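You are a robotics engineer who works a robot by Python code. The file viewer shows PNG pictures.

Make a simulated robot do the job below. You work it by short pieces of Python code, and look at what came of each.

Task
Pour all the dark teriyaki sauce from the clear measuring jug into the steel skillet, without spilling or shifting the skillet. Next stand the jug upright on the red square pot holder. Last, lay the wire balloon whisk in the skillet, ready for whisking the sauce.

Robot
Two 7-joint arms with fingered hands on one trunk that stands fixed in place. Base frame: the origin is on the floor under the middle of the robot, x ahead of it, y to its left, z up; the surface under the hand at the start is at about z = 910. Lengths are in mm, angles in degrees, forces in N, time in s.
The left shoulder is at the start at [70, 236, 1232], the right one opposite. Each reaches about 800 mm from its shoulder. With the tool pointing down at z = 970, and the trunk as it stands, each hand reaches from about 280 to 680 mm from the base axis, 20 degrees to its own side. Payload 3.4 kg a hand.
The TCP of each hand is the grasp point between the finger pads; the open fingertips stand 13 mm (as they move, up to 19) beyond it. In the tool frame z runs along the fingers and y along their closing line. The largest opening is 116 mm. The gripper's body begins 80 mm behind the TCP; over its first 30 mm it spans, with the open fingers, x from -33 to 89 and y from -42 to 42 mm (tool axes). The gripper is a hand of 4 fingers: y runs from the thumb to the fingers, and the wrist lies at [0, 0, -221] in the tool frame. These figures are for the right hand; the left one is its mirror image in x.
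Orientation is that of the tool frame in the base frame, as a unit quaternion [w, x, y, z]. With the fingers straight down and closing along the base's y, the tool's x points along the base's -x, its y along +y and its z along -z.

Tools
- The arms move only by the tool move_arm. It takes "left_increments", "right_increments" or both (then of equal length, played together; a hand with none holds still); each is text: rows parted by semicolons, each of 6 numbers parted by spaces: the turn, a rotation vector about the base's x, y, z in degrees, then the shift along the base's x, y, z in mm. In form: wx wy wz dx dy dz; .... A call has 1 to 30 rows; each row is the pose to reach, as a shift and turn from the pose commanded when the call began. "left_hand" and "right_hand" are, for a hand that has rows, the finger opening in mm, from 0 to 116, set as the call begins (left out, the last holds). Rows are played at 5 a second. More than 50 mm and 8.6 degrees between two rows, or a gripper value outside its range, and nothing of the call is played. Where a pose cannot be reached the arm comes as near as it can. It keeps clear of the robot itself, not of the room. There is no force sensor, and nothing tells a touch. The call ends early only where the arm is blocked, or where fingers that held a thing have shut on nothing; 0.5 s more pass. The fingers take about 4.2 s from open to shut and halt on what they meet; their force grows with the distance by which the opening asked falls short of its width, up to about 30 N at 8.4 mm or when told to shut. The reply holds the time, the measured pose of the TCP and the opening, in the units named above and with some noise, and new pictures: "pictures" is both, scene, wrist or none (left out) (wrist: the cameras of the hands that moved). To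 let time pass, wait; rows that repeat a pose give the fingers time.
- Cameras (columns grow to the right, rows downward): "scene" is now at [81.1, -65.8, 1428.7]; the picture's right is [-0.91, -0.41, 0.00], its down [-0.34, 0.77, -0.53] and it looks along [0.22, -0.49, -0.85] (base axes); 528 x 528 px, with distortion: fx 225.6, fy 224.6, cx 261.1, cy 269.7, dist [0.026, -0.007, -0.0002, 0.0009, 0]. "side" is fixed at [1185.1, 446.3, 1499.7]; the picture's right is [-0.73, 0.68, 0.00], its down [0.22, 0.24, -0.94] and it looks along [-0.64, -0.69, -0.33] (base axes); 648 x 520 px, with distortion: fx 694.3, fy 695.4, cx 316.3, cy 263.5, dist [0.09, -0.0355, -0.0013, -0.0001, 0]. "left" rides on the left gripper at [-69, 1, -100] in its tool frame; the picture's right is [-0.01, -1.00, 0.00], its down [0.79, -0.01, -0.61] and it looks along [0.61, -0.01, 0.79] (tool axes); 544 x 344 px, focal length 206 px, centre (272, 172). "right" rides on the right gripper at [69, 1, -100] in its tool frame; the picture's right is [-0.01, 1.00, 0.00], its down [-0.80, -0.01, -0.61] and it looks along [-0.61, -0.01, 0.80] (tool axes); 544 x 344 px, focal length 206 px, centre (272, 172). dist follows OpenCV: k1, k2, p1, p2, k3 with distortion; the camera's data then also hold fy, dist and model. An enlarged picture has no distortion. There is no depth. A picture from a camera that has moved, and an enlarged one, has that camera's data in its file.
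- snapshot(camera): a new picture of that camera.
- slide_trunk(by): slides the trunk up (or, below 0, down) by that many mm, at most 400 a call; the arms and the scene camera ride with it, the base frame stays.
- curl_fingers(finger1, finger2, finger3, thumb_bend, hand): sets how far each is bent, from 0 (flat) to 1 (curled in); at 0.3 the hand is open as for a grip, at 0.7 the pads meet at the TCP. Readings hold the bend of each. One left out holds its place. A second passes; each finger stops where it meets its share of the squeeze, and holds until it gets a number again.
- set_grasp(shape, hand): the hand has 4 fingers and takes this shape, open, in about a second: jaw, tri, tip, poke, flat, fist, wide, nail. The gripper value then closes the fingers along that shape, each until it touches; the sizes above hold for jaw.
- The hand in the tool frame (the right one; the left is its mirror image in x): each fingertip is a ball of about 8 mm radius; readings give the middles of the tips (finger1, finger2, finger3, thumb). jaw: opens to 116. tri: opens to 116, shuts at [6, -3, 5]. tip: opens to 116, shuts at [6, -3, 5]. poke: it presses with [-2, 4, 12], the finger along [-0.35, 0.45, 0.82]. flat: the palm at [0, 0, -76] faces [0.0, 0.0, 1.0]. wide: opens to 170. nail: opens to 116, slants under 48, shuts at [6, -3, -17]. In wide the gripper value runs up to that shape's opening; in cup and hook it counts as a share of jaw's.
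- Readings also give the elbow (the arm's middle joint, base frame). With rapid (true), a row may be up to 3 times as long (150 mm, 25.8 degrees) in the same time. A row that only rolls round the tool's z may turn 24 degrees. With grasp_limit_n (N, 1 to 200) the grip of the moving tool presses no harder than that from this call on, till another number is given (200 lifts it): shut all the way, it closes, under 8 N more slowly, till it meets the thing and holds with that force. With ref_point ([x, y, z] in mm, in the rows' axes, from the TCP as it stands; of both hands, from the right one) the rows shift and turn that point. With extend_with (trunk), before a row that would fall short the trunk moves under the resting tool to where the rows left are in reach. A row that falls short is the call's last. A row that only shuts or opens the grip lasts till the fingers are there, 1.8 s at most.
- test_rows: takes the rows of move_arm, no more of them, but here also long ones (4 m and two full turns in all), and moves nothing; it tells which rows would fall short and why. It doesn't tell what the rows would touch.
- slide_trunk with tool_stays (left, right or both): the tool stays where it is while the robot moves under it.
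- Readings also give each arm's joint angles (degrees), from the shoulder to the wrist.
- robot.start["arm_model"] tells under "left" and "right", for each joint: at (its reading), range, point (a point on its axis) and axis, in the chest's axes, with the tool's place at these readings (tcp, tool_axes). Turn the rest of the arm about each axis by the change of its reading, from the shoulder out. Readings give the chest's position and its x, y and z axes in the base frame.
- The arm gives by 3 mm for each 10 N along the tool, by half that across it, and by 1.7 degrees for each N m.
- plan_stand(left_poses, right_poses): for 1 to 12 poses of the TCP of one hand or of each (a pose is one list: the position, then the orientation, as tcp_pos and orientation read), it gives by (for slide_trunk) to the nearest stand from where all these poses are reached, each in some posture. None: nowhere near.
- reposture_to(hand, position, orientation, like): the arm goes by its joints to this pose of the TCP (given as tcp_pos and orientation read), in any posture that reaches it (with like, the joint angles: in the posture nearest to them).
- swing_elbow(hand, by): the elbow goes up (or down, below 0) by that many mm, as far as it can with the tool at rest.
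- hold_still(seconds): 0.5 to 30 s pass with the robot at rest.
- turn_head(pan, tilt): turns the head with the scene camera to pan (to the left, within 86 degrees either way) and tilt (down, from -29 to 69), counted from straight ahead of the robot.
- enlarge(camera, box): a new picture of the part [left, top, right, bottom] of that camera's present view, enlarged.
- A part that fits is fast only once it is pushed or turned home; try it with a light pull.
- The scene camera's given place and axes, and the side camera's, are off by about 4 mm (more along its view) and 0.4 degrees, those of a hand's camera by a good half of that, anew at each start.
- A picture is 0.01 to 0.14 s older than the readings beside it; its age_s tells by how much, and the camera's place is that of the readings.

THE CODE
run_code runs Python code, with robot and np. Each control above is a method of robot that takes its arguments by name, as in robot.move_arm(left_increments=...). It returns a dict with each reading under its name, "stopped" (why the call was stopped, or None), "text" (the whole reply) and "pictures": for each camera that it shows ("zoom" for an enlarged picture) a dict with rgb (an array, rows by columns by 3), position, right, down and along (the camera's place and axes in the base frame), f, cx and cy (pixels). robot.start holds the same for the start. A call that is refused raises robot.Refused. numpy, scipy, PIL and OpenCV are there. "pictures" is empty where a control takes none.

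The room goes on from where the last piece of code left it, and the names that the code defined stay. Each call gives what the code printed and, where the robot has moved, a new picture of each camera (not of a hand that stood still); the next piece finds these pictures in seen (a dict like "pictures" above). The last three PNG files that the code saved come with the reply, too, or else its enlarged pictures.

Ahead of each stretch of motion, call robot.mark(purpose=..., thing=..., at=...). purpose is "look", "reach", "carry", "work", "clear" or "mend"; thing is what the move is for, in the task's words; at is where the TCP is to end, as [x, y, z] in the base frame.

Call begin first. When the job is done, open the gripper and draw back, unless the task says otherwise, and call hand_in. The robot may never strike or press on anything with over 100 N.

Request:
begin()

```text
The code runs in /workdir/runs/start0.
t: 0.0
left_tcp_pos: [475.2, -20.5, 1272.1]
left_orientation: [0.0, -0.001, 1.0, -0.001]
left_width: 115.9
left_shape: jaw
left_bend: [0.3, 0.3, 0.3, 0.3]
left_fingertips: [[-18.8, 65.4, 4.0], [18.9, 66.1, 5.6], [19.2, -66.1, 5.2], [-18.9, -66.3, 4.7]]
left_joint angles: [124.4, -0.3, -92.4, 52.5, -60.3, 108.2, -33.0]
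left_elbow: [299.0, 205.7, 1386.1]
right_tcp_pos: [265.4, -314.9, 1265.2]
right_orientation: [0.001, 0.0, 1.0, 0.0]
right_width: 116.0
right_shape: jaw
right_bend: [0.3, 0.3, 0.3, 0.3]
right_fingertips: [[19.7, 65.7, 4.9], [-18.5, 66.4, 6.0], [-18.2, -66.1, 4.6], [18.8, -66.4, 5.7]]
right_joint angles: [30.0, 124.5, 11.4, 122.4, -38.7, 105.6, 123.9]
right_elbow: [15.5, -457.9, 1387.8]
trunk travel left (down, up): [-739.0, 201.0]
chest position: [1.3, -2.7, 1232.9]
chest axes: [[1.0, 0.0002, -0.0019], [-0.0002, 1.0, 0.0014], [0.0019, -0.0014, 1.0]]
head pan, tilt: [-66.0, 57.7]
at 0 s; pictures: scene, right, left, side
```

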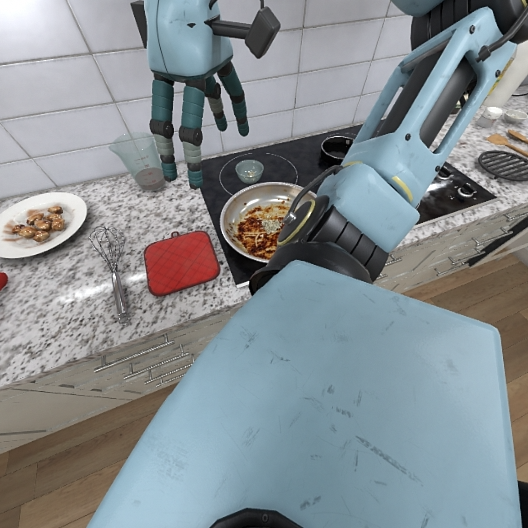

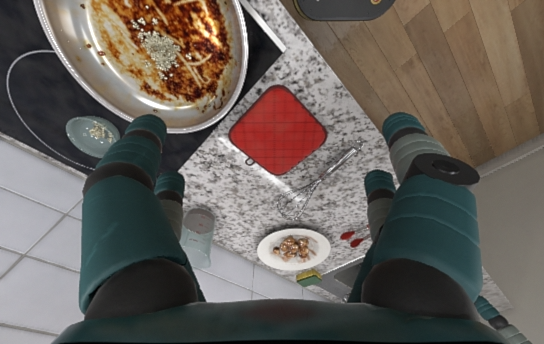

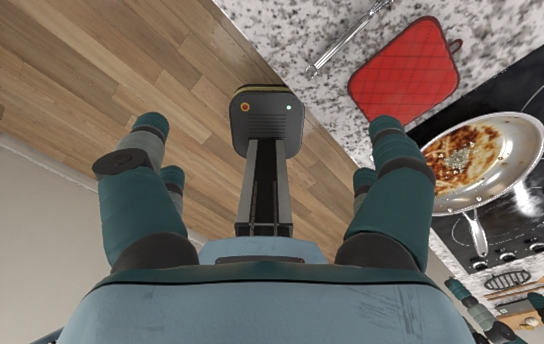

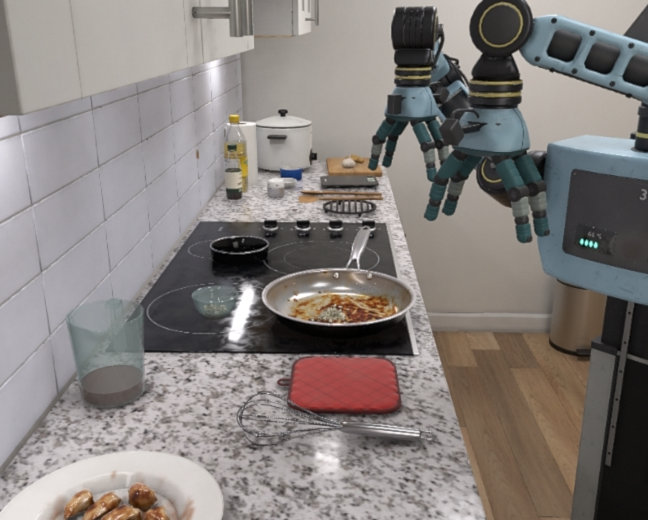

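```python
from PIL import Image
import cv2
st=robot.start
print(st.keys())
for k,v in st['pictures'].items():
    print(k,{a:(b if a!='rgb' else b.shape) for a,b in v.items()})
print(st['arm_model'])
Z={}
def zoom(name,cam,box,save=True):
    r=robot.enlarge(camera=cam,box=box)
    p=r['pictures']['zoom']; Z[name]=p
    if save: Image.fromarray(p['rgb']).save(name+'.png')
    print(name,{a:(b if a!='rgb' else b.shape) for a,b in p.items()})
    return p
zoom('s_jug','side',[40,280,180,420])
zoom('h_jug','scene',[95,115,185,205])
zoom('r_jug','right',[160,195,240,275]);
```

```text
dict_keys(['stopped', 'text', 't', 'left_tcp_pos', 'left_orientation', 'left_width', 'left_shape', 'left_bend', 'left_fingertips', 'left_joint angles', 'left_elbow', 'right_tcp_pos', 'right_orientation', 'right_width', 'right_shape', 'right_bend', 'right_fingertips', 'right_joint angles', 'right_elbow', 'trunk travel left (down, up)', 'chest position', 'chest axes', 'head pan, tilt', 'pictures', 'arm_model'])
scene {'position': array([  81.1,  -65.8, 1428.7]), 'right': array([-0.9136, -0.4067,  0.0012]), 'down': array([-0.3449,  0.7733, -0.532 ]), 'along': array([ 0.2154, -0.4864, -0.8468]), 'f': 225.6, 'cx': 261.1, 'cy': 269.7, 'fy': 224.6, 'dist': array([ 0.026 , -0.007 , -0.0002,  0.0009,  0.    ]), 'model': 'radial', 'age_s': 0.04, 'rgb': (528, 528, 3)}
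right {'position': array([ 196.1, -316.5, 1365.7]), 'right': array([8.5e-03, 1.0e+00, 7.0e-04]), 'down': array([ 0.7956, -0.0072,  0.6058]), 'along': array([ 0.6058, -0.0047, -0.7956]), 'f': 205.6, 'cx': 272.0, 'cy': 172.0, 'age_s': 0.047, 'rgb': (344, 544, 3)}
left {'position': array([ 542.9,  -19.3, 1371.7]), 'right': array([ 0.0123, -0.9999,  0.0011]), 'down': array([-0.7937, -0.0091,  0.6082]), 'along': array([-0.6082, -0.0083, -0.7937]), 'f': 205.6, 'cx': 272.0, 'cy': 172.0, 'age_s': 0.02, 'rgb': (344, 544, 3)}
side {'position': array([1185.1,  446.3, 1499.7]), 'right': array([-0.7319,  0.6815,  0.    ]), 'down': array([ 0.2229,  0.2394, -0.945 ]), 'along': array([-0.644 , -0.6916, -0.3272]), 'f': 694.3, 'cx': 316.3, 'cy': 263.5, 'fy': 695.4, 'dist': array([ 0.09  , -0.0355, -0.0013, -0.0001,  0.    ]), 'model': 'radial', 'age_s': 0.091, 'rgb': (520, 648, 3)}
{'left': {'at': [124.35, -0.3, -92.4, 52.47, -60.33, 108.2, -32.99], 'range': [[-66.0, 170.0], [-23.0, 147.0], [-147.0, 147.0], [2.0, 144.0], [-164.0, 164.0], [-115.0, 115.0], [-172.0, 172.0]], 'point': [[67.7, 170.9, 0.0], [67.7, 237.8, -0.1], [135.3, 237.4, 46.3], [293.7, 207.9, 153.6], [362.4, 148.1, 197.8], [469.2, -16.0, 263.0], [469.4, -16.2, 208.0]], 'axis': [[0.0, -1.0, 0.0014], [-0.5659, 0.0012, 0.8245], [-0.8245, 0.0045, -0.5659], [0.5656, 0.0407, -0.8237], [-0.5175, 0.7952, -0.316], [0.8379, 0.5459, 0.0013], [-0.0032, 0.0026, 1.0]], 'slides': [False, False, False, False, False, False, False], 'tcp': [469.9, -16.6, 41.6], 'tool_axes': [[-1.0, -0.0016, -0.0032], [-0.0016, 1.0, -0.0026], [0.0032, -0.0026, -1.0]]}, 'right': {'at': [29.95, 124.46, 11.42, 122.42, -38.69, 105.58, 123.87], 'range': [[-66.0, 170.0], [-23.0, 147.0], [-147.0, 147.0], [2.0, 144.0], [-164.0, 164.0], [-115.0, 115.0], [-172.0, 172.0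]], 'point': [[67.7, -167.5, 0.5], [67.7, -234.4, 0.5], [44.4, -302.0, 40.8], [12.1, -456.4, 152.9], [94.6, -422.5, 200.8], [259.5, -311.6, 256.6], [259.7, -311.7, 201.6]], 'axis': [[0.0, -1.0, 0.0014], [-0.8655, -0.0007, -0.5009], [-0.2835, -0.8238, 0.4909], [-0.5762, 0.5555, 0.5995], [0.7991, 0.537, 0.2704], [-0.5571, 0.8304, -0.003], [0.0032, -0.0014, -1.0]], 'slides': [False, False, False, False, False, False, False], 'tcp': [260.3, -312.0, 35.2], 'tool_axes': [[-1.0, 0.0002, -0.0033], [0.0002, 1.0, -0.0014], [0.0032, -0.0014, -1.0]]}}
s_jug {'position': array([1185.1,  446.3, 1499.7]), 'right': array([-0.7319,  0.6815,  0.    ]), 'down': array([ 0.2229,  0.2394, -0.945 ]), 'along': array([-0.644 , -0.6916, -0.3272]), 'f': 2598.3, 'cx': 1087.3, 'cy': -61.5, 'age_s': 0.091, 'rgb': (520, 648, 3)}
h_jug {'position': array([  81.1,  -65.8, 1428.7]), 'right': array([-0.9136, -0.4067,  0.0012]), 'down': array([-0.3449,  0.7733, -0.532 ]), 'along': array([ 0.2154, -0.4864, -0.8468]), 'f': 1333.5, 'cx': 971.9, 'cy': 907.2, 'age_s': 0.04, 'rgb': (528, 528, 3)}
r_jug {'position': array([ 196.1, -316.5, 1365.7]), 'right': array([8.5e-03, 1.0e+00, 7.0e-04]), 'down': array([ 0.7956, -0.0072,  0.6058]), 'along': array([ 0.6058, -0.0047, -0.7956]), 'f': 884.0, 'cx': 581.6, 'cy': -98.9, 'age_s': 0.047, 'rgb': (344, 544, 3)}
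at 0 s; pictures: s_jug.png, h_jug.png, r_jug.png
```

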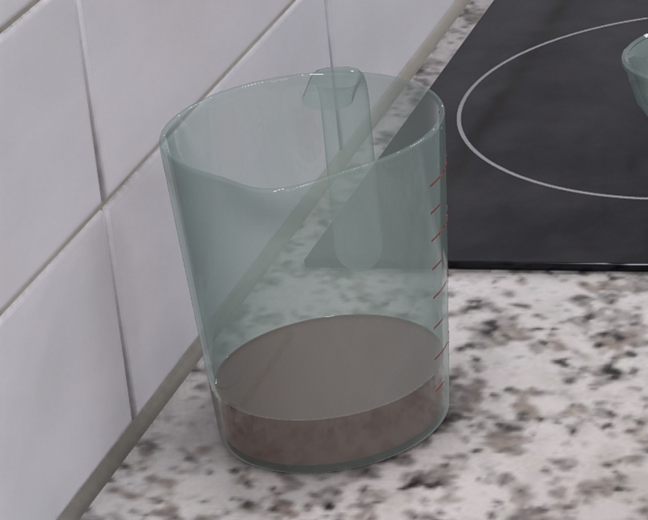

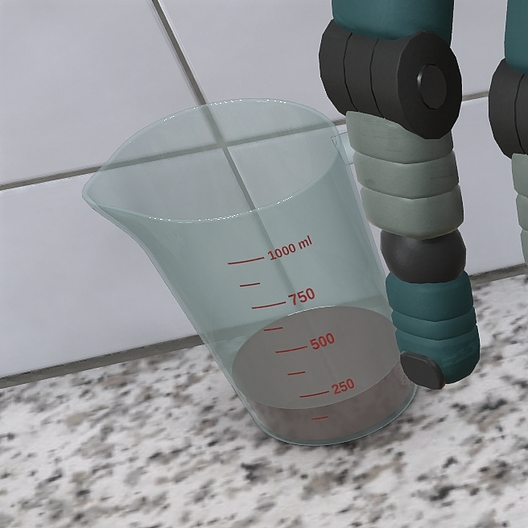

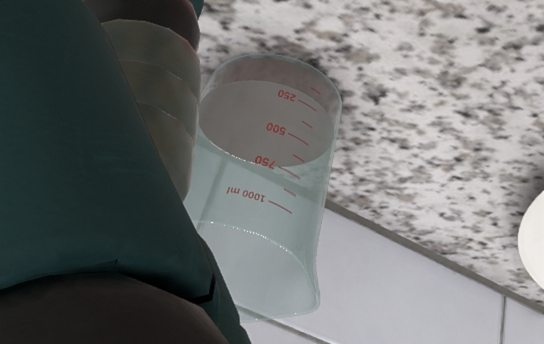

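```python
def ray(p,u,v):
    if 'dist' in p and p['dist'] is not None:
        K=np.array([[p['f'],0,p['cx']],[0,p.get('fy',p['f']),p['cy']],[0,0,1]])
        x,y=cv2.undistortPoints(np.array([[[u,v]]],float),K,np.array(p['dist'],float))[0,0]
    else:
        x=(u-p['cx'])/p['f']; y=(v-p['cy'])/p.get('fy',p['f'])
    d=np.array(p['along'])+x*np.array(p['right'])+y*np.array(p['down'])
    return np.array(p['position'],float),d/np.linalg.norm(d)
def onz(p,u,v,z):
    o,d=ray(p,u,v); return o+d*(z-o[2])/d[2]
def tri(*obs):
    A=np.zeros((3,3));b=np.zeros(3);rs=[]
    for p,u,v in obs:
        o,d=ray(p,u,v);M=np.eye(3)-np.outer(d,d);A+=M;b+=M@o;rs.append((M,o))
    X=np.linalg.solve(A,b)
    return X.round(1),[round(float(np.linalg.norm(M@(X-o))),1) for M,o in rs]
def proj(p,X):
    X=np.atleast_2d(X)-np.array(p['position'])
    z=X@np.array(p['along']);x=X@np.array(p['right'])/z;y=X@np.array(p['down'])/z
    if 'dist' in p and p['dist'] is not None:
        k1,k2,p1,p2,k3=p['dist'];r2=x*x+y*y;c=1+k1*r2+k2*r2**2+k3*r2**3
        x,y=x*c+2*p1*x*y+p2*(r2+2*x*x),y*c+p1*(r2+2*y*y)+2*p2*x*y
    return np.stack([p['f']*x+p['cx'],p.get('fy',p['f'])*y+p['cy']],1)
P0=st['pictures']
zoom('s_wh','side',[225,335,450,470])
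zoom('h_wh','scene',[75,205,235,335])
zoom('s_pan','side',[250,215,430,355]);
```

```text
s_wh {'position': array([1185.1,  446.3, 1499.7]), 'right': array([-0.7319,  0.6815,  0.    ]), 'down': array([ 0.2229,  0.2394, -0.945 ]), 'along': array([-0.644 , -0.6916, -0.3272]), 'f': 2006.0, 'cx': 263.1, 'cy': -138.9, 'age_s': 0.091, 'rgb': (520, 648, 3)}
h_wh {'position': array([  81.1,  -65.8, 1428.7]), 'right': array([-0.9136, -0.4067,  0.0012]), 'down': array([-0.3449,  0.7733, -0.532 ]), 'along': array([ 0.2154, -0.4864, -0.8468]), 'f': 754.5, 'cx': 615.1, 'cy': 262.8, 'age_s': 0.04, 'rgb': (528, 528, 3)}
s_pan {'position': array([1185.1,  446.3, 1499.7]), 'right': array([-0.7319,  0.6815,  0.    ]), 'down': array([ 0.2229,  0.2394, -0.945 ]), 'along': array([-0.644 , -0.6916, -0.3272]), 'f': 2504.1, 'cx': 238.9, 'cy': 182.4, 'age_s': 0.091, 'rgb': (520, 648, 3)}
at 0 s; pictures: s_wh.png, h_wh.png, s_pan.png
```

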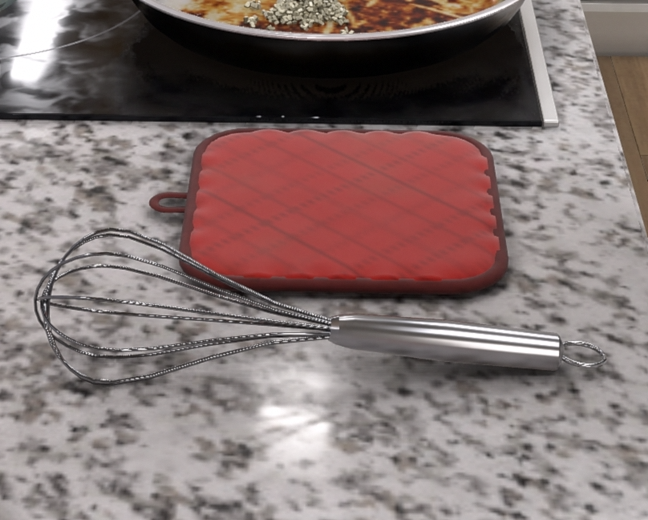

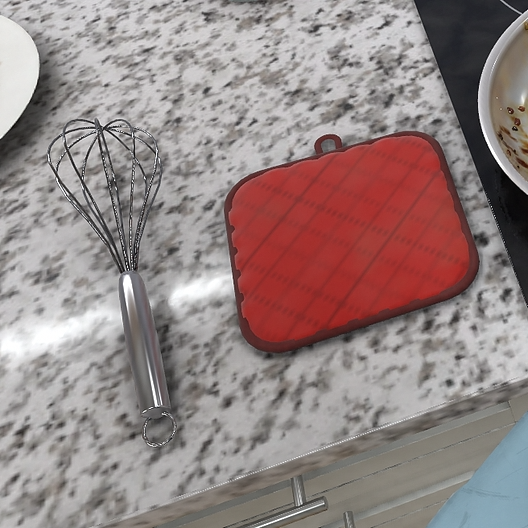

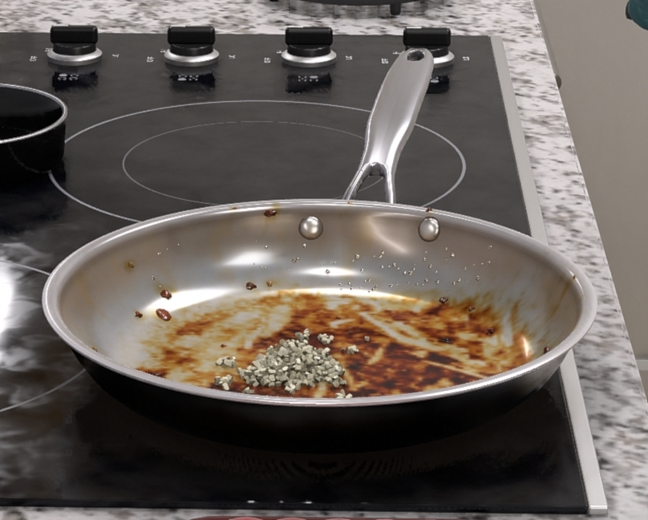

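```python
zoom('r_wh','right',[215,75,385,230])
zoom('l_wh','left',[290,0,480,130])
zoom('h_pan','scene',[205,150,335,280]);
```

```text
r_wh {'position': array([ 196.1, -316.5, 1365.7]), 'right': array([8.5e-03, 1.0e+00, 7.0e-04]), 'down': array([ 0.7956, -0.0072,  0.6058]), 'along': array([ 0.6058, -0.0047, -0.7956]), 'f': 456.3, 'cx': 209.9, 'cy': 215.3, 'age_s': 0.047, 'rgb': (344, 544, 3)}
l_wh {'position': array([ 542.9,  -19.3, 1371.7]), 'right': array([ 0.0123, -0.9999,  0.0011]), 'down': array([-0.7937, -0.0091,  0.6082]), 'along': array([-0.6082, -0.0083, -0.7937]), 'f': 544.0, 'cx': -27.0, 'cy': 455.1, 'age_s': 0.02, 'rgb': (344, 544, 3)}
h_pan {'position': array([  81.1,  -65.8, 1428.7]), 'right': array([-0.9136, -0.4067,  0.0012]), 'down': array([-0.3449,  0.7733, -0.532 ]), 'along': array([ 0.2154, -0.4864, -0.8468]), 'f': 918.4, 'cx': 228.1, 'cy': 485.8, 'age_s': 0.04, 'rgb': (528, 528, 3)}
at 0 s; pictures: r_wh.png, l_wh.png, h_pan.png
```

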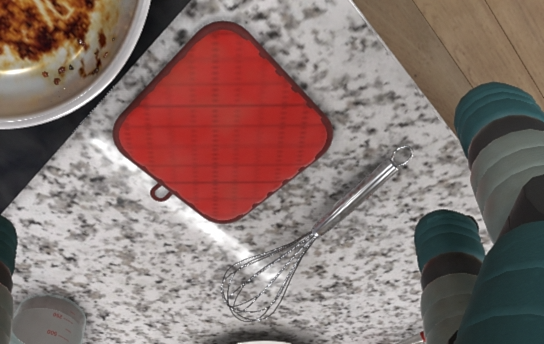

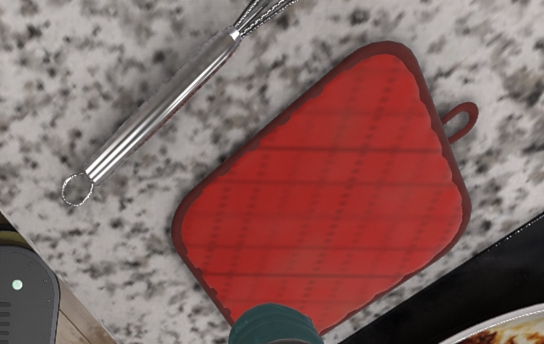

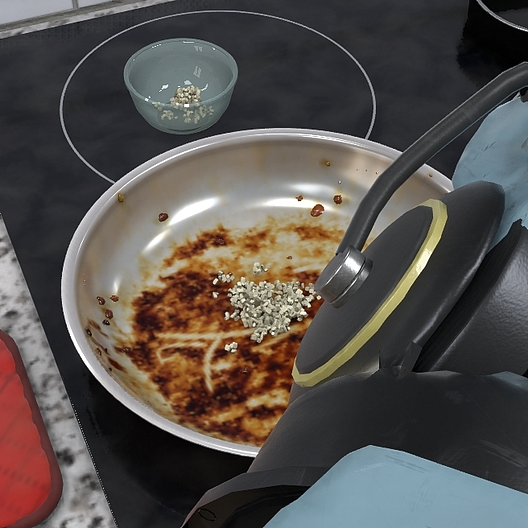

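```python
S,H,R_,L=Z['s_wh'],Z['h_wh'],Z['r_wh'],Z['l_wh']
print('ring',tri((S,584,354),(H,160,429),(R_,402,155),(L,77,189)))
print('h end',tri((S,559,352),(H,155,410),(R_,394,164),(L,90,177)))
print('h neck',tri((S,334,330),(H,129,273),(R_,315,234),(L,237,33)))
print('tip',tri((S,40,298),(H,101,128),(R_,232,312)))
print('loop',tri((S,170,202),(H,328,145),(R_,160,192),(L,458,122)))
print('garlic',tri((Z['s_pan'],290,364),(Z['h_pan'],268,305),(P0['right'],162,48)))
for u,v in [(222,21),(333,135),(223,223),(113,131)]: print('holder corner',onz(R_,u,v,915))
for u,v in [(235,188),(430,135),(475,280),(255,345)]: print('holder corner h',onz(H,u,v,915))
print('spout',tri((Z['s_jug'],273,190),(Z['h_jug'],82,194),(Z['r_jug'],319,309)))
for u,v in [(60,518),(200,345),(460,3)]: print('wall',onz(Z['s_jug'],u,v,910))
for u,v in [(0,382),(200,338),(528,267)]: print('wall h',onz(Z['h_jug'],u,v,910))
for u,v in [(112,528),(528,378)]: print('edge h',onz(H,u,v,910))
for u,v in [(350,0),(450,135)]: print('edge r',onz(R_,u,v,910))
for u,v in [(0,120),(556,125)]: print('hob s',onz(S,u,v,910))
from scipy.optimize import least_squares
def fitcircle(obs,x0):
    def res(x):
        out=[]
        for p,pts in obs:
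            t=np.linspace(0,2*np.pi,1440)
            C=np.stack([x[0]+x[3]*np.cos(t),x[1]+x[3]*np.sin(t),x[2]+0*t],1)
            q=proj(p,C)
            dist=np.linalg.norm(np.array(p['position'])-x[:3])
            for u in pts:
                u=np.array(u,float)
                a=q[:-1];b=q[1:];ab=b-a
                tt=np.clip(((u-a)*ab).sum(1)/(ab*ab).sum(1),0,1)
                dd=np.linalg.norm(a+tt[:,None]*ab-u,axis=1);i=dd.argmin()
                s=np.sign(ab[i,0]*(u-a[i])[1]-ab[i,1]*(u-a[i])[0])
                out.append(s*dd[i]*dist/p['f'])
        return out
    r=least_squares(res,np.array(x0,float),diff_step=1e-4)
    return r.x.round(1),np.round(r.fun,1)
print('pan rim',fitcircle([(Z['s_pan'],[(42,300),(70,257),(150,221),(320,199),(480,218),(570,258),(597,303),(560,355),(450,394),(320,405),(180,390),(80,353)]),(Z['h_pan'],[(62,290),(80,222),(130,170),(200,138),(280,128),(360,138),(440,173),(80,360),(130,413),(200,446),(250,456)]),(P0['right'],[(248,55),(238,97),(200,129),(100,103),(60,60),(33,0)])],[180,-400,960,140]))
print('jug rim',fitcircle([(Z['s_jug'],[(161,140),(185,108),(240,84),(300,73),(400,78),(436,94),(445,113),(430,137),(380,160),(180,163)]),(Z['h_jug'],[(130,140),(180,110),(240,98),(300,107),(330,127),(335,155),(310,186),(260,210),(220,218)]),(Z['r_jug'],[(200,222),(240,226),(280,246)])],[610,-470,1060,58]))
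print('jug liq',fitcircle([(Z['s_jug'],[(217,380),(240,347),(290,324),(350,315),(410,322),(444,350),(420,387),(370,411),(300,421),(240,410)]),(Z['h_jug'],[(232,365),(250,333),(290,312),(330,306),(370,313),(250,398),(300,409),(360,398),(395,375)]),(Z['r_jug'],[(200,115),(220,88),(260,81),(310,96),(334,130),(320,157),(280,167),(230,153)])],[610,-470,940,50]))
print('jug base',fitcircle([(Z['s_jug'],[(225,445),(260,467),(310,474),(370,466),(420,445),(447,418)]),(Z['h_jug'],[(262,427),(290,442),(325,446),(370,436),(405,412)]),(Z['r_jug'],[(225,64),(270,54),(310,64),(338,90)])],[610,-470,910,50]))
```

```text
ring (array([ 451. , -101.7,  916.3]), [3.0, 3.2, 3.7, 1.3])
h end (array([ 461. , -110. ,  919.2]), [2.8, 3.3, 3.4, 1.0])
h neck (array([ 548. , -188.8,  933.7]), [3.3, 3.2, 5.9, 1.1])
tip (array([ 659.7, -288.4,  954.4]), [2.4, 7.6, 9.5])
loop (array([ 499.7, -373.8,  913.5]), [1.7, 3.0, 6.2, 2.4])
garlic (array([ 245.4, -519. ,  920.6]), [0.6, 4.1, 3.8])
holder corner [ 310.42657577 -305.85494444  915.        ]
holder corner [ 429.98049313 -183.41871818  915.        ]
holder corner [ 551.60067065 -302.79135865  915.        ]
holder corner [ 423.02711628 -423.6201454   915.        ]
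holder corner h [ 539.96979951 -297.33946776  915.        ]
holder corner h [ 419.0180981  -417.05790059  915.        ]
holder corner h [ 306.62206326 -300.93229916  915.        ]
holder corner h [ 429.41289446 -183.84876163  915.        ]
spout (array([ 766.9, -493.9, 1053.8]), [0.8, 7.2, 7.8])
wall [ 850.86407548 -548.64332338  910.        ]
wall [ 739.21707241 -654.6284987   910.        ]
wall [ 408.55107416 -983.4577834   910.        ]
wall h [ 907.82413318 -467.78023481  910.        ]
wall h [ 826.41073325 -551.60026171  910.        ]
wall h [ 681.58863221 -698.86308014  910.        ]
edge h [433.73326483 -37.4256012  910.        ]
edge h [ 230.98522059 -245.40111097  910.        ]
edge r [ 294.30796302 -187.64419691  910.        ]
edge r [433.72348771 -52.35149342 910.        ]
hob s [ 503.40097332 -538.47413704  910.        ]
hob s [ 242.74131515 -285.86045458  910.        ]
pan rim (array([ 228. , -516.8,  963.3,  163.5]), array([-5.2, -4.6, -3.2, -1. ,  0.3,  0.5, -0.6, -0.8, -0.6, -0.7, -1.1,
       -1.9,  1.2,  0.5, -0.8, -2.3, -4.5, -5.9, -7.8,  4. ,  3.7,  0.8,
       -1.7, -3.9, -0.7,  1.7,  6.5,  7.3,  5.2]))
jug rim (array([ 544.6,  113.4, 1085.3,  633.6]), array([ 14.8,  20. ,  18.5,  13.2,  -1.3, -10.5, -17.2, -22.5, -22.8,
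         5.4,  -2.5,  13.3,  22. ,  22.2,  15.8,   3.7, -12.2, -26.8,
       -33. ,  16.7,  -5.1, -19.3]))
jug liq (array([447.6, -63.6, 896.6, 611. ]), array([ 20. ,  25.1,  20.7,  10.2,  -5.2, -22.3, -30.6, -27.9, -14.5,
         4.3,  -2.2,  12.1,  20.2,  21.5,  17. , -19.2, -27.1, -23.9,
       -13.5,  25.9,   3.6, -17. , -29.1, -19.3,   0.9,  21.1,  33.1]))
jug base (array([ 649.8, -491.7,  786.9,  229.1]), array([ 25.7,   8. ,  -5.4, -12.2,  -9.3,   0.5,  22.1,   3.8,  -8.4,
       -11.7,  -0.8,  11.7, -12.7, -16.1,  -0.1]))
at 0 s; pictures: none, as the robot has not moved
```

```python
def tiles(cam,boxes):
    return [robot.enlarge(camera=cam,box=b)['pictures']['zoom'] for b in boxes]
T={}
T['side']=tiles('side',[[x,y,x+162,y+130] for x in (0,150,300) for y in (270,390)])
T['scene']=tiles('scene',[[x,y,x+130,y+130] for x in (0,120,240) for y in (130,250)])
T['right']=tiles('right',[[x,y,x+158,y+100] for x in (130,270) for y in (0,90,180)])
T['left']=tiles('left',[[x,y,x+190,y+120] for x in (200,354) for y in (0,100)])
def ortho(ps,z=910,x0=150,x1=950,y0=-750,y1=100,s=1.0):
    xs=np.arange(x0,x1,s);ys=np.arange(y1,y0,-s)
    X,Y=np.meshgrid(xs,ys);Pn=np.stack([X.ravel(),Y.ravel(),np.full(X.size,z)],1)
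    out=np.zeros(X.shape+(3,),np.uint8)
    for p in ps:
        q=proj(p,Pn).astype(np.float32).reshape(X.shape+(2,))
        h,w=p['rgb'].shape[:2]
        m=(q[...,0]>1)&(q[...,0]<w-2)&(q[...,1]>1)&(q[...,1]<h-2)
        im=cv2.remap(p['rgb'],q[...,0],q[...,1],cv2.INTER_LINEAR)
        out[m]=im[m]
    return out
O={k:ortho(v) for k,v in T.items()}
Image.fromarray(np.vstack([np.hstack([O['side'],O['scene']]),np.hstack([O['right'],O['left']])])).save('ortho.png')
```

```text
at 0 s; pictures: ortho.png
```

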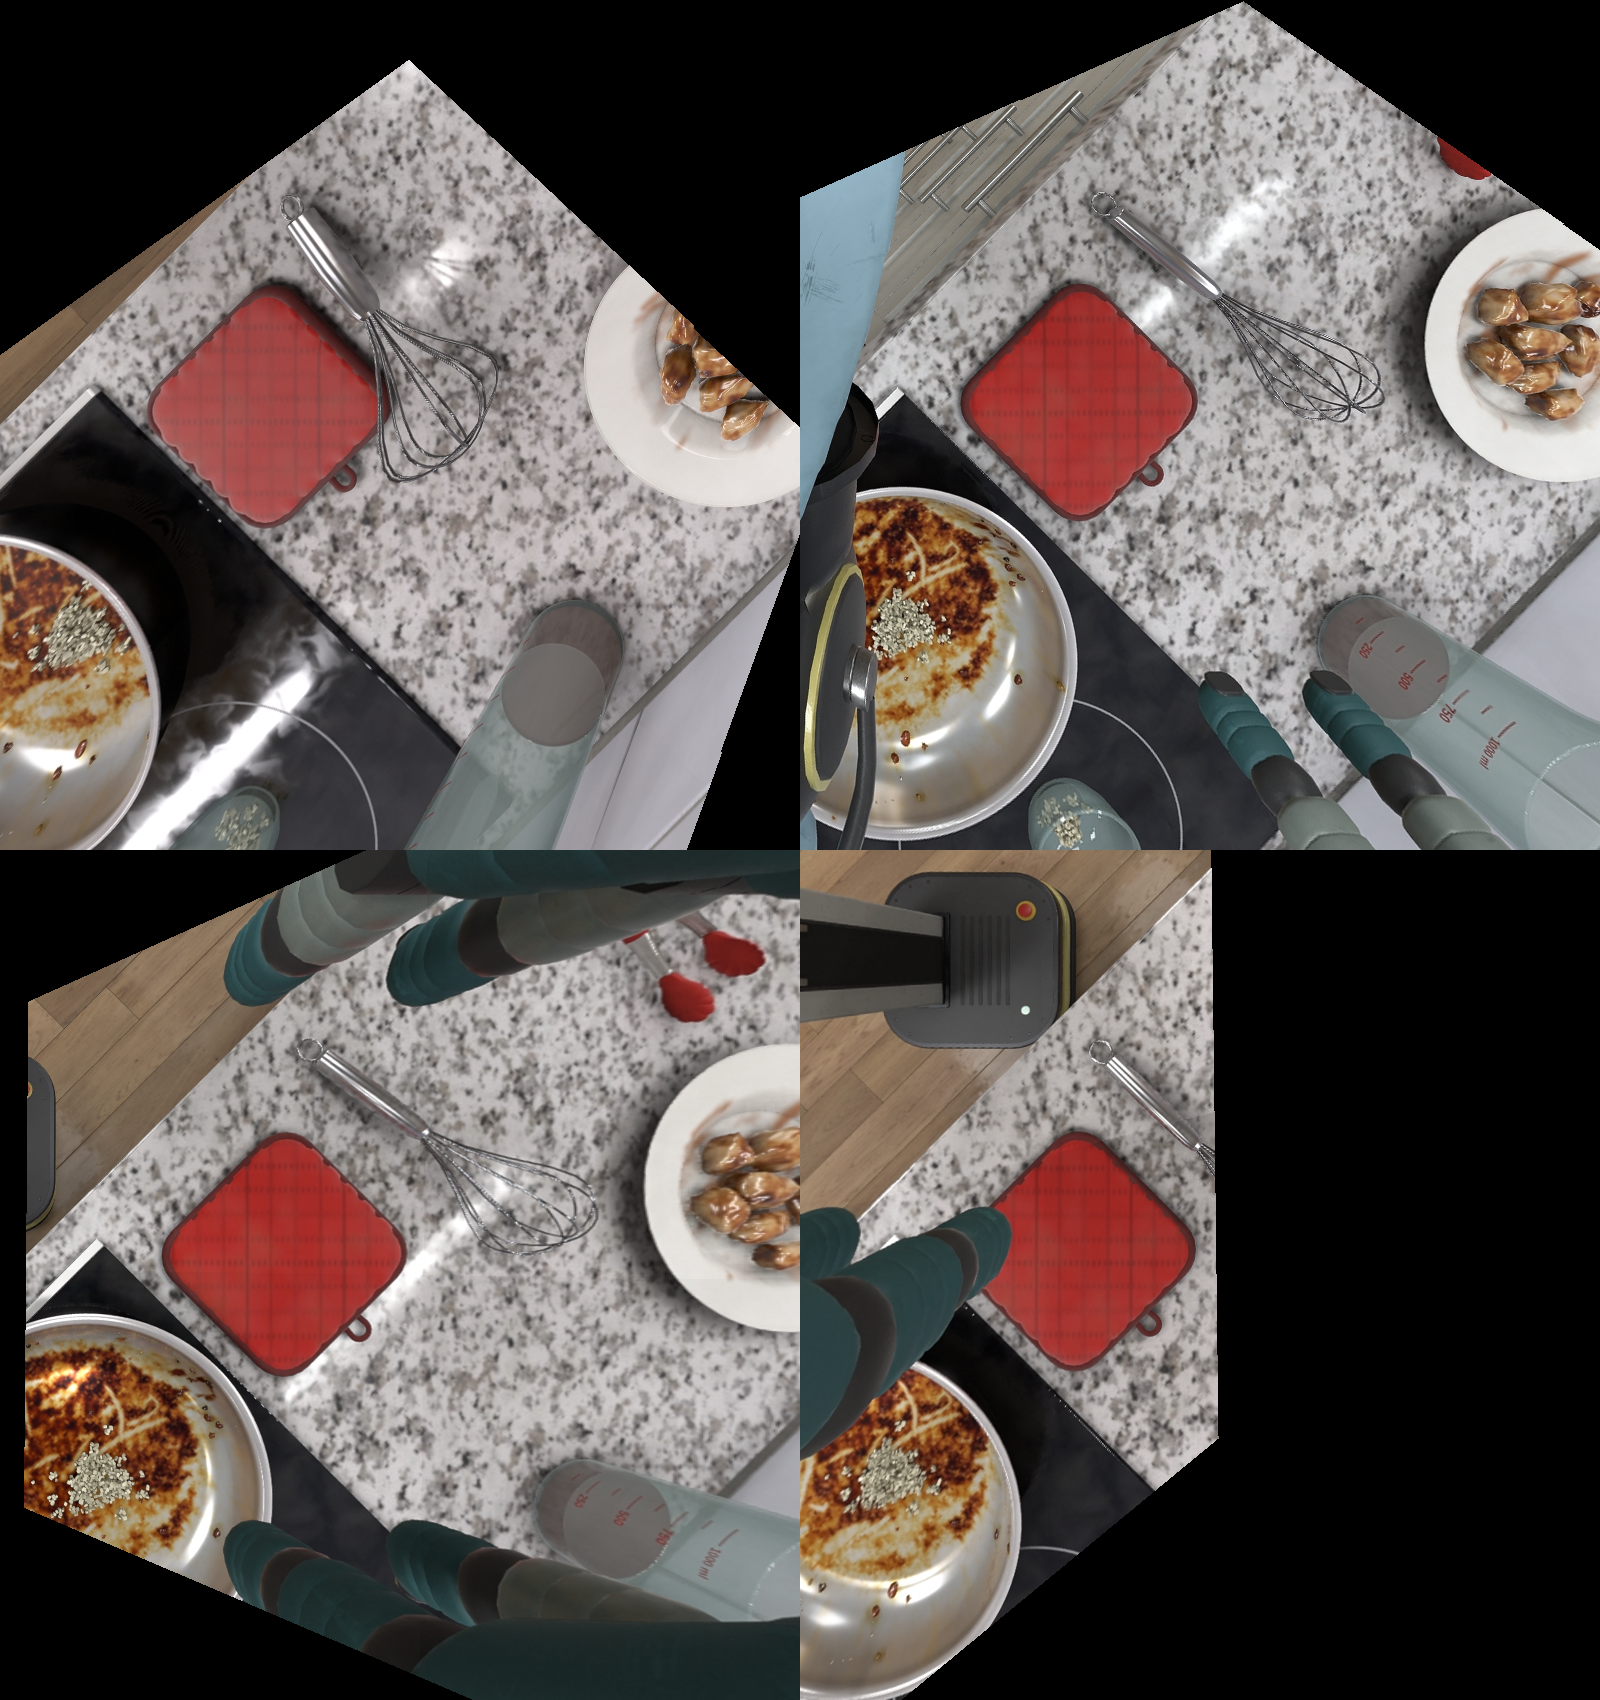

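```python
from scipy.spatial.transform import Rotation as Rot
def gray(im):
    g=cv2.cvtColor(im,cv2.COLOR_RGB2GRAY).astype(np.float32)
    return cv2.GaussianBlur(g,(0,0),1.2)-cv2.GaussianBlur(g,(0,0),8)
def match(Ga,Gb,c,r,h=22,sr=24):
    if min(c,r)<h+sr or r+h+sr>=Ga.shape[0] or c+h+sr>=Ga.shape[1]: return None
    t=Ga[r-h:r+h+1,c-h:c+h+1]; w=Gb[r-h-sr:r+h+sr+1,c-h-sr:c+h+sr+1]
    if t.std()<5: return None
    m=cv2.matchTemplate(w,t,cv2.TM_CCOEFF_NORMED); j,i=np.unravel_index(m.argmax(),m.shape)
    if m[j,i]<0.85 or min(i,j)==0 or max(i,j)==2*sr: return None
    dx=0.5*(m[j,i-1]-m[j,i+1])/(m[j,i-1]-2*m[j,i]+m[j,i+1]);dy=0.5*(m[j-1,i]-m[j+1,i])/(m[j-1,i]-2*m[j,i]+m[j+1,i])
    return i-sr+dx,j-sr+dy
G={k:gray(v) for k,v in O.items()}
tracks=[]
for r in range(50,800,25):
    for c in range(50,760,25):
        x,y=150+c,100-r
        n=(x-y)*.7071;a=(x+y)*.7071
        if n<370 or n>940 or a<5: continue
        if np.hypot(x-427,y+302)<140 or np.hypot(x-900,y+240)<170 or np.hypot(x-720,y+545)<85: continue
        tr={'scene':np.array([x,y,910.])}
        for k in ('side','right','left'):
            m=match(G['scene'],G[k],c,r)
            if m: tr[k]=np.array([x+m[0],y-m[1],910.])
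        if len(tr)>1: tracks.append(tr)
print(len(tracks),{k:sum(k in t for t in tracks) for k in T})
cams=['scene','side','right','left']
C0={k:np.array(T[k][0]['position']) for k in cams}
sig={'scene':(4,.4),'side':(4,.4),'right':(2.5,.25),'left':(2.5,.25)}
def resid(x):
    out=[]
    Rs={k:Rot.from_rotvec(np.radians(x[6*i+3:6*i+6])).as_matrix() for i,k in enumerate(cams)}
    Cs={k:C0[k]+x[6*i:6*i+3] for i,k in enumerate(cams)}
    z=910+x[24]
    for t in tracks:
        ps=[]
        for k,v in t.items():
            d=Rs[k]@(v-C0[k]);ps.append((Cs[k]+d*(z-Cs[k][2])/d[2])[:2])
        ps=np.array(ps);out+=list(((ps-ps.mean(0))/0.5).ravel())
    for i,k in enumerate(cams):
        out+=list(x[6*i:6*i+3]/sig[k][0])+list(x[6*i+3:6*i+6]/sig[k][1])
    out.append(x[24]/3)
    return np.array(out)
ba=least_squares(resid,np.zeros(25))
print(ba.x[:24].reshape(4,6).round(2),ba.x[24],np.sqrt((ba.fun[:-25]**2).mean())*.5)
COR={k:(ba.x[6*i:6*i+3],Rot.from_rotvec(np.radians(ba.x[6*i+3:6*i+6])).as_matrix()) for i,k in enumerate(cams)}
# corrections in the camera's own frame
def axes(p): return np.stack([p['right'],p['down'],p['along']],1)
CORL={k:(axes(T[k][0]).T@COR[k][0],axes(T[k][0]).T@COR[k][1]@axes(T[k][0])) for k in cams}
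def fix(p,k):
    q=dict(p);A=axes(p);q['position']=np.array(p['position'])+A@CORL[k][0];B=A@CORL[k][1]
    q['right'],q['down'],q['along']=B[:,0],B[:,1],B[:,2];return q
cm={'s':'side','h':'scene','r':'right','l':'left'}
F={n:fix(p,cm[n[0]]) for n,p in Z.items()}
F0={k:fix(p,k) for k,p in P0.items()}
S,H,R_,L=F['s_wh'],F['h_wh'],F['r_wh'],F['l_wh']
print('ring',tri((S,584,354),(H,160,429),(R_,402,155),(L,77,189)))
print('h end',tri((S,559,352),(H,155,410),(R_,394,164),(L,90,177)))
print('h neck',tri((S,334,330),(H,129,273),(R_,315,234),(L,237,33)))
print('tip',tri((S,40,298),(H,101,128),(R_,232,312)))
print('loop',tri((S,170,202),(H,328,145),(R_,160,192),(L,458,122)))
print('garlic',tri((F['s_pan'],290,364),(F['h_pan'],268,305),(F0['right'],162,48)))
print('spout',tri((F['s_jug'],273,190),(F['h_jug'],82,194),(F['r_jug'],319,309)))
print('pan rim',fitcircle([(F['s_pan'],[(42,300),(70,257),(150,221),(320,199),(480,218),(570,258),(597,303),(560,355),(450,394),(320,405),(180,390),(80,353)]),(F['h_pan'],[(62,290),(80,222),(130,170),(200,138),(280,128),(360,138),(440,173),(80,360),(130,413),(200,446),(250,456)]),(F0['right'],[(248,55),(238,97),(200,129),(100,103),(60,60),(33,0)])],[228,-517,960,160]))
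print('jug rim',fitcircle([(F['s_jug'],[(161,140),(185,108),(240,84),(300,73),(400,78),(436,94),(445,113),(430,137),(380,160),(180,163)]),(F['h_jug'],[(130,140),(180,110),(240,98),(300,107),(330,127),(335,155),(310,186),(260,210),(220,218)]),(F['r_jug'],[(200,222),(240,226),(280,246)])],[720,-545,1054,58]))
print('jug liq',fitcircle([(F['s_jug'],[(217,380),(240,347),(290,324),(350,315),(410,322),(444,350),(420,387),(370,411),(300,421),(240,410)]),(F['h_jug'],[(232,365),(250,333),(290,312),(330,306),(370,313),(250,398),(300,409),(360,398),(395,375)]),(F['r_jug'],[(200,115),(220,88),(260,81),(310,96),(334,130),(320,157),(280,167),(230,153)])],[720,-545,938,50]))
print('jug base',fitcircle([(F['s_jug'],[(225,445),(260,467),(310,474),(370,466),(420,445),(447,418)]),(F['h_jug'],[(262,427),(290,442),(325,446),(370,436),(405,412)]),(F['r_jug'],[(225,64),(270,54),(310,64),(338,90)])],[720,-545,910,50]))
```

```text
175 {'side': 133, 'scene': 175, 'right': 139, 'left': 30}
[[ 2.623e+01  2.570e+00 -4.320e+00  1.400e-01 -2.500e-01  1.200e-01]
 [-6.364e+01 -5.220e+01 -2.283e+01  3.000e-02  3.400e-01 -3.600e-01]
 [ 2.235e+01  2.297e+01 -1.201e+01  5.300e-01  1.000e-01  4.200e-01]
 [-7.730e+00 -3.580e+00 -2.140e+00  1.700e-01  3.800e-01  1.700e-01]] 35.64225420612769 1.4786474398376472
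ring (array([448.6, -96.1, 952.2]), [0.5, 0.2, 0.2, 0.8])
h end (array([ 457.7, -103.7,  954.8]), [0.8, 1.1, 0.9, 0.4])
h neck (array([ 537.3, -175.1,  968.1]), [1.4, 0.7, 0.5, 0.8])
tip (array([ 639. , -264.3,  986.6]), [0.4, 2.7, 2.9])
loop (array([ 493. , -342.7,  950.6]), [0.4, 0.4, 0.6, 0.4])
garlic (array([ 262. , -472.7,  958. ]), [1.1, 1.2, 2.2])
spout (array([ 736. , -450.4, 1076.5]), [0.2, 0.7, 0.7])
pan rim (array([ 248.8, -469. ,  997.6,  145.1]), array([-1.5, -2.7, -1.9,  0.3,  1.7,  2.2,  1.4,  0.6,  0.9,  1.2,  1.3,
        1. , -0.9,  0.7,  1.4,  1.5,  0.7,  0.6,  0.6,  0.6,  0.7, -0.7,
       -2. , -1.8, -0.3, -0.4,  1.1,  0.8, -1.6]))
jug rim (array([ 697. , -501.4, 1076.9,   53.4]), array([ 0.1, -0. ,  0.4,  0.3, -0.1, -0. ,  0.3,  0.7, -0. ,  0.2, -1.2,
        1.2,  1.2, -0.7, -1.1,  0.2,  0.6, -0.1, -1.1,  0.2,  1.4, -1. ]))
jug liq (array([ 696.3, -501.1,  969.8,   44.9]), array([-0.7, -0.3, -0. , -0.2, -0.4, -0.2, -0.4,  0.2,  0.4,  0.2, -0.2,
        2.1,  1.8,  0.7, -1. , -1.4, -0.8,  2.1,  3.9, -1.5, -1.3, -0.7,
       -0.3, -0.9,  0.5,  0.7, -0.7]))
jug base (array([ 696.2, -501.5,  945.1,   43.8]), array([ 0.7, -0.2,  0.1,  0.4,  0.7,  1.4, -0.6, -1.3, -0.4,  0.5,  0.9,
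       -1. , -1.1, -0.2,  0.2]))
at 0 s; pictures: none, as the robot has not moved
```

```python
for k in cams: print(k,[tuple(p['position']) for p in T[k]][:3])
def resid(x,raw=False):
    out=[]
    Rs={k:Rot.from_rotvec(np.radians(x[6*i+3:6*i+6])).as_matrix() for i,k in enumerate(cams)}
    Cs={k:C0[k]+x[6*i:6*i+3] for i,k in enumerate(cams)}
    z=910+x[24]
    sc=np.mean([(Cs[k][2]-z)/(C0[k][2]-910) for k in cams])
    per=[]
    for t in tracks:
        ps=[]
        for k,v in t.items():
            d=v-C0[k];al=T[k][0]['along'];d=d+al*(d@al)*x[25+cams.index(k)]/100
            d=Rs[k]@d;ps.append((Cs[k]+d*(z-Cs[k][2])/d[2])[:2])
        ps=np.array(ps);e=(ps-ps.mean(0))/sc;out+=list((e/0.7).ravel());per.append(np.abs(e).max())
    if raw: return np.array(per)
    for i,k in enumerate(cams):
        out+=list(x[6*i:6*i+3]/sig[k][0])+list(x[6*i+3:6*i+6]/sig[k][1])
    out.append(x[24]/3); out+=list(x[25:29]/0.5)
    return np.array(out)
ba=least_squares(resid,np.zeros(29),loss='soft_l1')
per=resid(ba.x,True);print(np.sort(per).round(1)[::-1][:30])
tracks=[t for t,e in zip(tracks,per) if e<1.2]
ba=least_squares(resid,np.zeros(29))
np.set_printoptions(suppress=True,linewidth=150)
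print(len(tracks));print(ba.x[:24].reshape(4,6).round(2),ba.x[24:],np.sqrt((ba.fun[:-29]**2).mean())*.7)
```

```text
scene [(np.float64(81.1), np.float64(-65.8), np.float64(1428.7)), (np.float64(81.1), np.float64(-65.8), np.float64(1428.7)), (np.float64(81.1), np.float64(-65.8), np.float64(1428.7))]
side [(np.float64(1185.1), np.float64(446.3), np.float64(1499.7)), (np.float64(1185.1), np.float64(446.3), np.float64(1499.7)), (np.float64(1185.1), np.float64(446.3), np.float64(1499.7))]
right [(np.float64(196.1), np.float64(-316.5), np.float64(1365.7)), (np.float64(196.1), np.float64(-316.5), np.float64(1365.7)), (np.float64(196.1), np.float64(-316.5), np.float64(1365.7))]
left [(np.float64(542.9), np.float64(-19.3), np.float64(1371.7)), (np.float64(542.9), np.float64(-19.3), np.float64(1371.7)), (np.float64(542.9), np.float64(-19.3), np.float64(1371.7))]
[18.1 15.6 13.8 13.2  9.   7.6  7.4  6.8  5.4  5.4  5.3  3.8  1.1  0.5
  0.4  0.4  0.4  0.3  0.3  0.3  0.3  0.3  0.3  0.3  0.3  0.3  0.2  0.2
  0.2  0.2]
163
[[-3.99  0.95  4.42  0.05 -0.39 -0.21]
 [-0.35 -0.78 -2.43 -0.2  -0.05  0.07]
 [ 0.75  0.94 -3.86  0.2   0.11  0.04]
 [ 0.94 -1.01  3.14 -0.09 -0.01  0.11]] [-0.07655826 -0.3722249   0.06385771  0.40410359 -0.22585945] 0.08246152730083836
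at 0 s; pictures: none, as the robot has not moved
```

```python
COR={k:(ba.x[6*i:6*i+3],Rot.from_rotvec(np.radians(ba.x[6*i+3:6*i+6])).as_matrix()) for i,k in enumerate(cams)}
CORL={k:(axes(T[k][0]).T@COR[k][0],axes(T[k][0]).T@COR[k][1]@axes(T[k][0]),1+ba.x[25+i]/100) for i,k in enumerate(cams)}
def fix(p,k):
    q=dict(p);A=axes(p);q['position']=np.array(p['position'])+A@CORL[k][0];B=A@CORL[k][1]
    q['right'],q['down'],q['along']=B[:,0],B[:,1],B[:,2];q['f']=p['f']*CORL[k][2]
    if 'fy' in p:q['fy']=p['fy']*CORL[k][2]
    return q
F={n:fix(p,cm[n[0]]) for n,p in Z.items()}
F0={k:fix(p,k) for k,p in P0.items()}
S,H,R_,L=F['s_wh'],F['h_wh'],F['r_wh'],F['l_wh']
print('ring',tri((S,584,354),(H,160,429),(R_,402,155),(L,77,189)))
print('h end',tri((S,559,352),(H,155,410),(R_,394,164),(L,90,177)))
print('h neck',tri((S,334,330),(H,129,273),(R_,315,234),(L,237,33)))
print('tip',tri((S,40,298),(H,101,128),(R_,232,312)))
print('loop',tri((S,170,202),(H,328,145),(R_,160,192),(L,458,122)))
print('garlic',tri((F['s_pan'],290,364),(F['h_pan'],268,305),(F0['right'],162,48)))
print('spout',tri((F['s_jug'],273,190),(F['h_jug'],82,194),(F['r_jug'],319,309)))
print('pan rim',fitcircle([(F['s_pan'],[(42,300),(70,257),(150,221),(320,199),(480,218),(570,258),(597,303),(560,355),(450,394),(320,405),(180,390),(80,353)]),(F['h_pan'],[(62,290),(80,222),(130,170),(200,138),(280,128),(360,138),(440,173),(80,360),(130,413),(200,446),(250,456)]),(F0['right'],[(248,55),(238,97),(200,129),(100,103),(60,60),(33,0)])],[228,-517,960,160]))
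print('jug rim',fitcircle([(F['s_jug'],[(161,140),(185,108),(240,84),(300,73),(400,78),(436,94),(445,113),(430,137),(380,160),(180,163)]),(F['h_jug'],[(130,140),(180,110),(240,98),(300,107),(330,127),(335,155),(310,186),(260,210),(220,218)]),(F['r_jug'],[(200,222),(240,226),(280,246)])],[720,-545,1054,58]))
print('jug liq',fitcircle([(F['s_jug'],[(217,380),(240,347),(290,324),(350,315),(410,322),(444,350),(420,387),(370,411),(300,421),(240,410)]),(F['h_jug'],[(232,365),(250,333),(290,312),(330,306),(370,313),(250,398),(300,409),(360,398),(395,375)]),(F['r_jug'],[(200,115),(220,88),(260,81),(310,96),(334,130),(320,157),(280,167),(230,153)])],[720,-545,938,50]))
print('jug base',fitcircle([(F['s_jug'],[(225,445),(260,467),(310,474),(370,466),(420,445),(447,418)]),(F['h_jug'],[(262,427),(290,442),(325,446),(370,436),(405,412)]),(F['r_jug'],[(225,64),(270,54),(310,64),(338,90)])],[720,-545,910,50]))
print('pan handle end',tri((F['s_pan'],415,55),(F0['left'],484,255)))
print('pan handle fork',tri((F['s_pan'],373,165),(F0['left'],471,220)))
def zoom(name,cam,box,save=True):
    p=robot.enlarge(camera=cam,box=box)['pictures']['zoom']; Z[name]=p;F[name]=fix(p,cam)
    if save: Image.fromarray(p['rgb']).save(name+'.png')
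    return F[name]
def boost(name,box,k,lo,hi,out):
    im=Z[name]['rgb'][box[1]:box[3],box[0]:box[2]].astype(float)
    im=np.clip((im-lo)/(hi-lo),0,1)*255
    Image.fromarray(cv2.resize(im.astype(np.uint8),None,fx=k,fy=k,interpolation=cv2.INTER_CUBIC)).save(out)
zoom('s_hd','side',[70,285,170,365],False);boost('s_hd',[0,0,648,520],1.5,50,190,'a.png')
zoom('h_hd','scene',[125,120,185,180],False);boost('h_hd',[0,0,528,528],1.5,90,210,'b.png')
zoom('l_pan','left',[410,100,544,275]);
```

```text
ring (array([ 452.4, -102.6,  917.2]), [1.1, 0.3, 0.0, 0.9])
h end (array([ 462.4, -111. ,  920.1]), [1.3, 1.6, 0.8, 0.4])
h neck (array([ 549.5, -189.8,  934.9]), [2.2, 1.2, 0.8, 0.7])
tip (array([ 661. , -288.6,  955.5]), [1.1, 2.8, 3.5])
loop (array([ 500.9, -374.7,  915.2]), [0.3, 0.5, 0.4, 0.3])
garlic (array([ 246.1, -519.2,  921.1]), [3.2, 1.2, 4.0])
spout (array([ 767.7, -494.4, 1054.9]), [0.3, 1.0, 1.0])
pan rim (array([ 231.9, -514.5,  965.7,  160.6]), array([-0.7, -1.3, -1. ,  0.3,  0.8,  0.3, -1. , -0.7,  0. ,  0.2,  0.2,  0.2, -1.5, -0.1,  0.6,  0.6, -0.2, -0.4, -0.4,  0.9,  1.5,  0.4, -0.9,
        0.2,  0.5, -1.1,  0.7,  1.3,  0.1]))
jug rim (array([ 724.8, -551.2, 1054.8,   59. ]), array([ 0.6,  0.8,  1.1,  0.8, -0. , -0.1,  0.2,  0.8, -0.2, -0.2, -1.6,  1.1,  1.1, -1.2, -1.6,  0.4,  1.3,  0.6, -0.5, -0.8,  0.9, -1.3]))
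jug liq (array([ 724.8, -551.1,  936.6,   49.7]), array([-0.4,  0.3,  0.4, -0.1, -0.6, -0.5, -0.6,  0.1,  0.1, -0.1, -0.5,  2.1,  1.9,  0.6, -1.3, -1.5, -0.5,  2.7,  4.6, -1.8, -1.8, -1. , -0.2,
       -0.8,  0.6,  0.8, -0.7]))
jug base (array([ 724.8, -551.7,  909.3,   48.4]), array([ 1.1, -0.5, -0.1,  0.3,  0.6,  1.2, -0.8, -1.3, -0.2,  0.9,  1.1, -1.3, -1.3, -0.2,  0.4]))
pan handle end (array([ -86.5, -740.6,  998.5]), [1.8, 1.8])
pan handle fork (array([  55.6, -639.1,  969.4]), [2.9, 2.9])
at 0 s; pictures: a.png, b.png, l_pan.png
```

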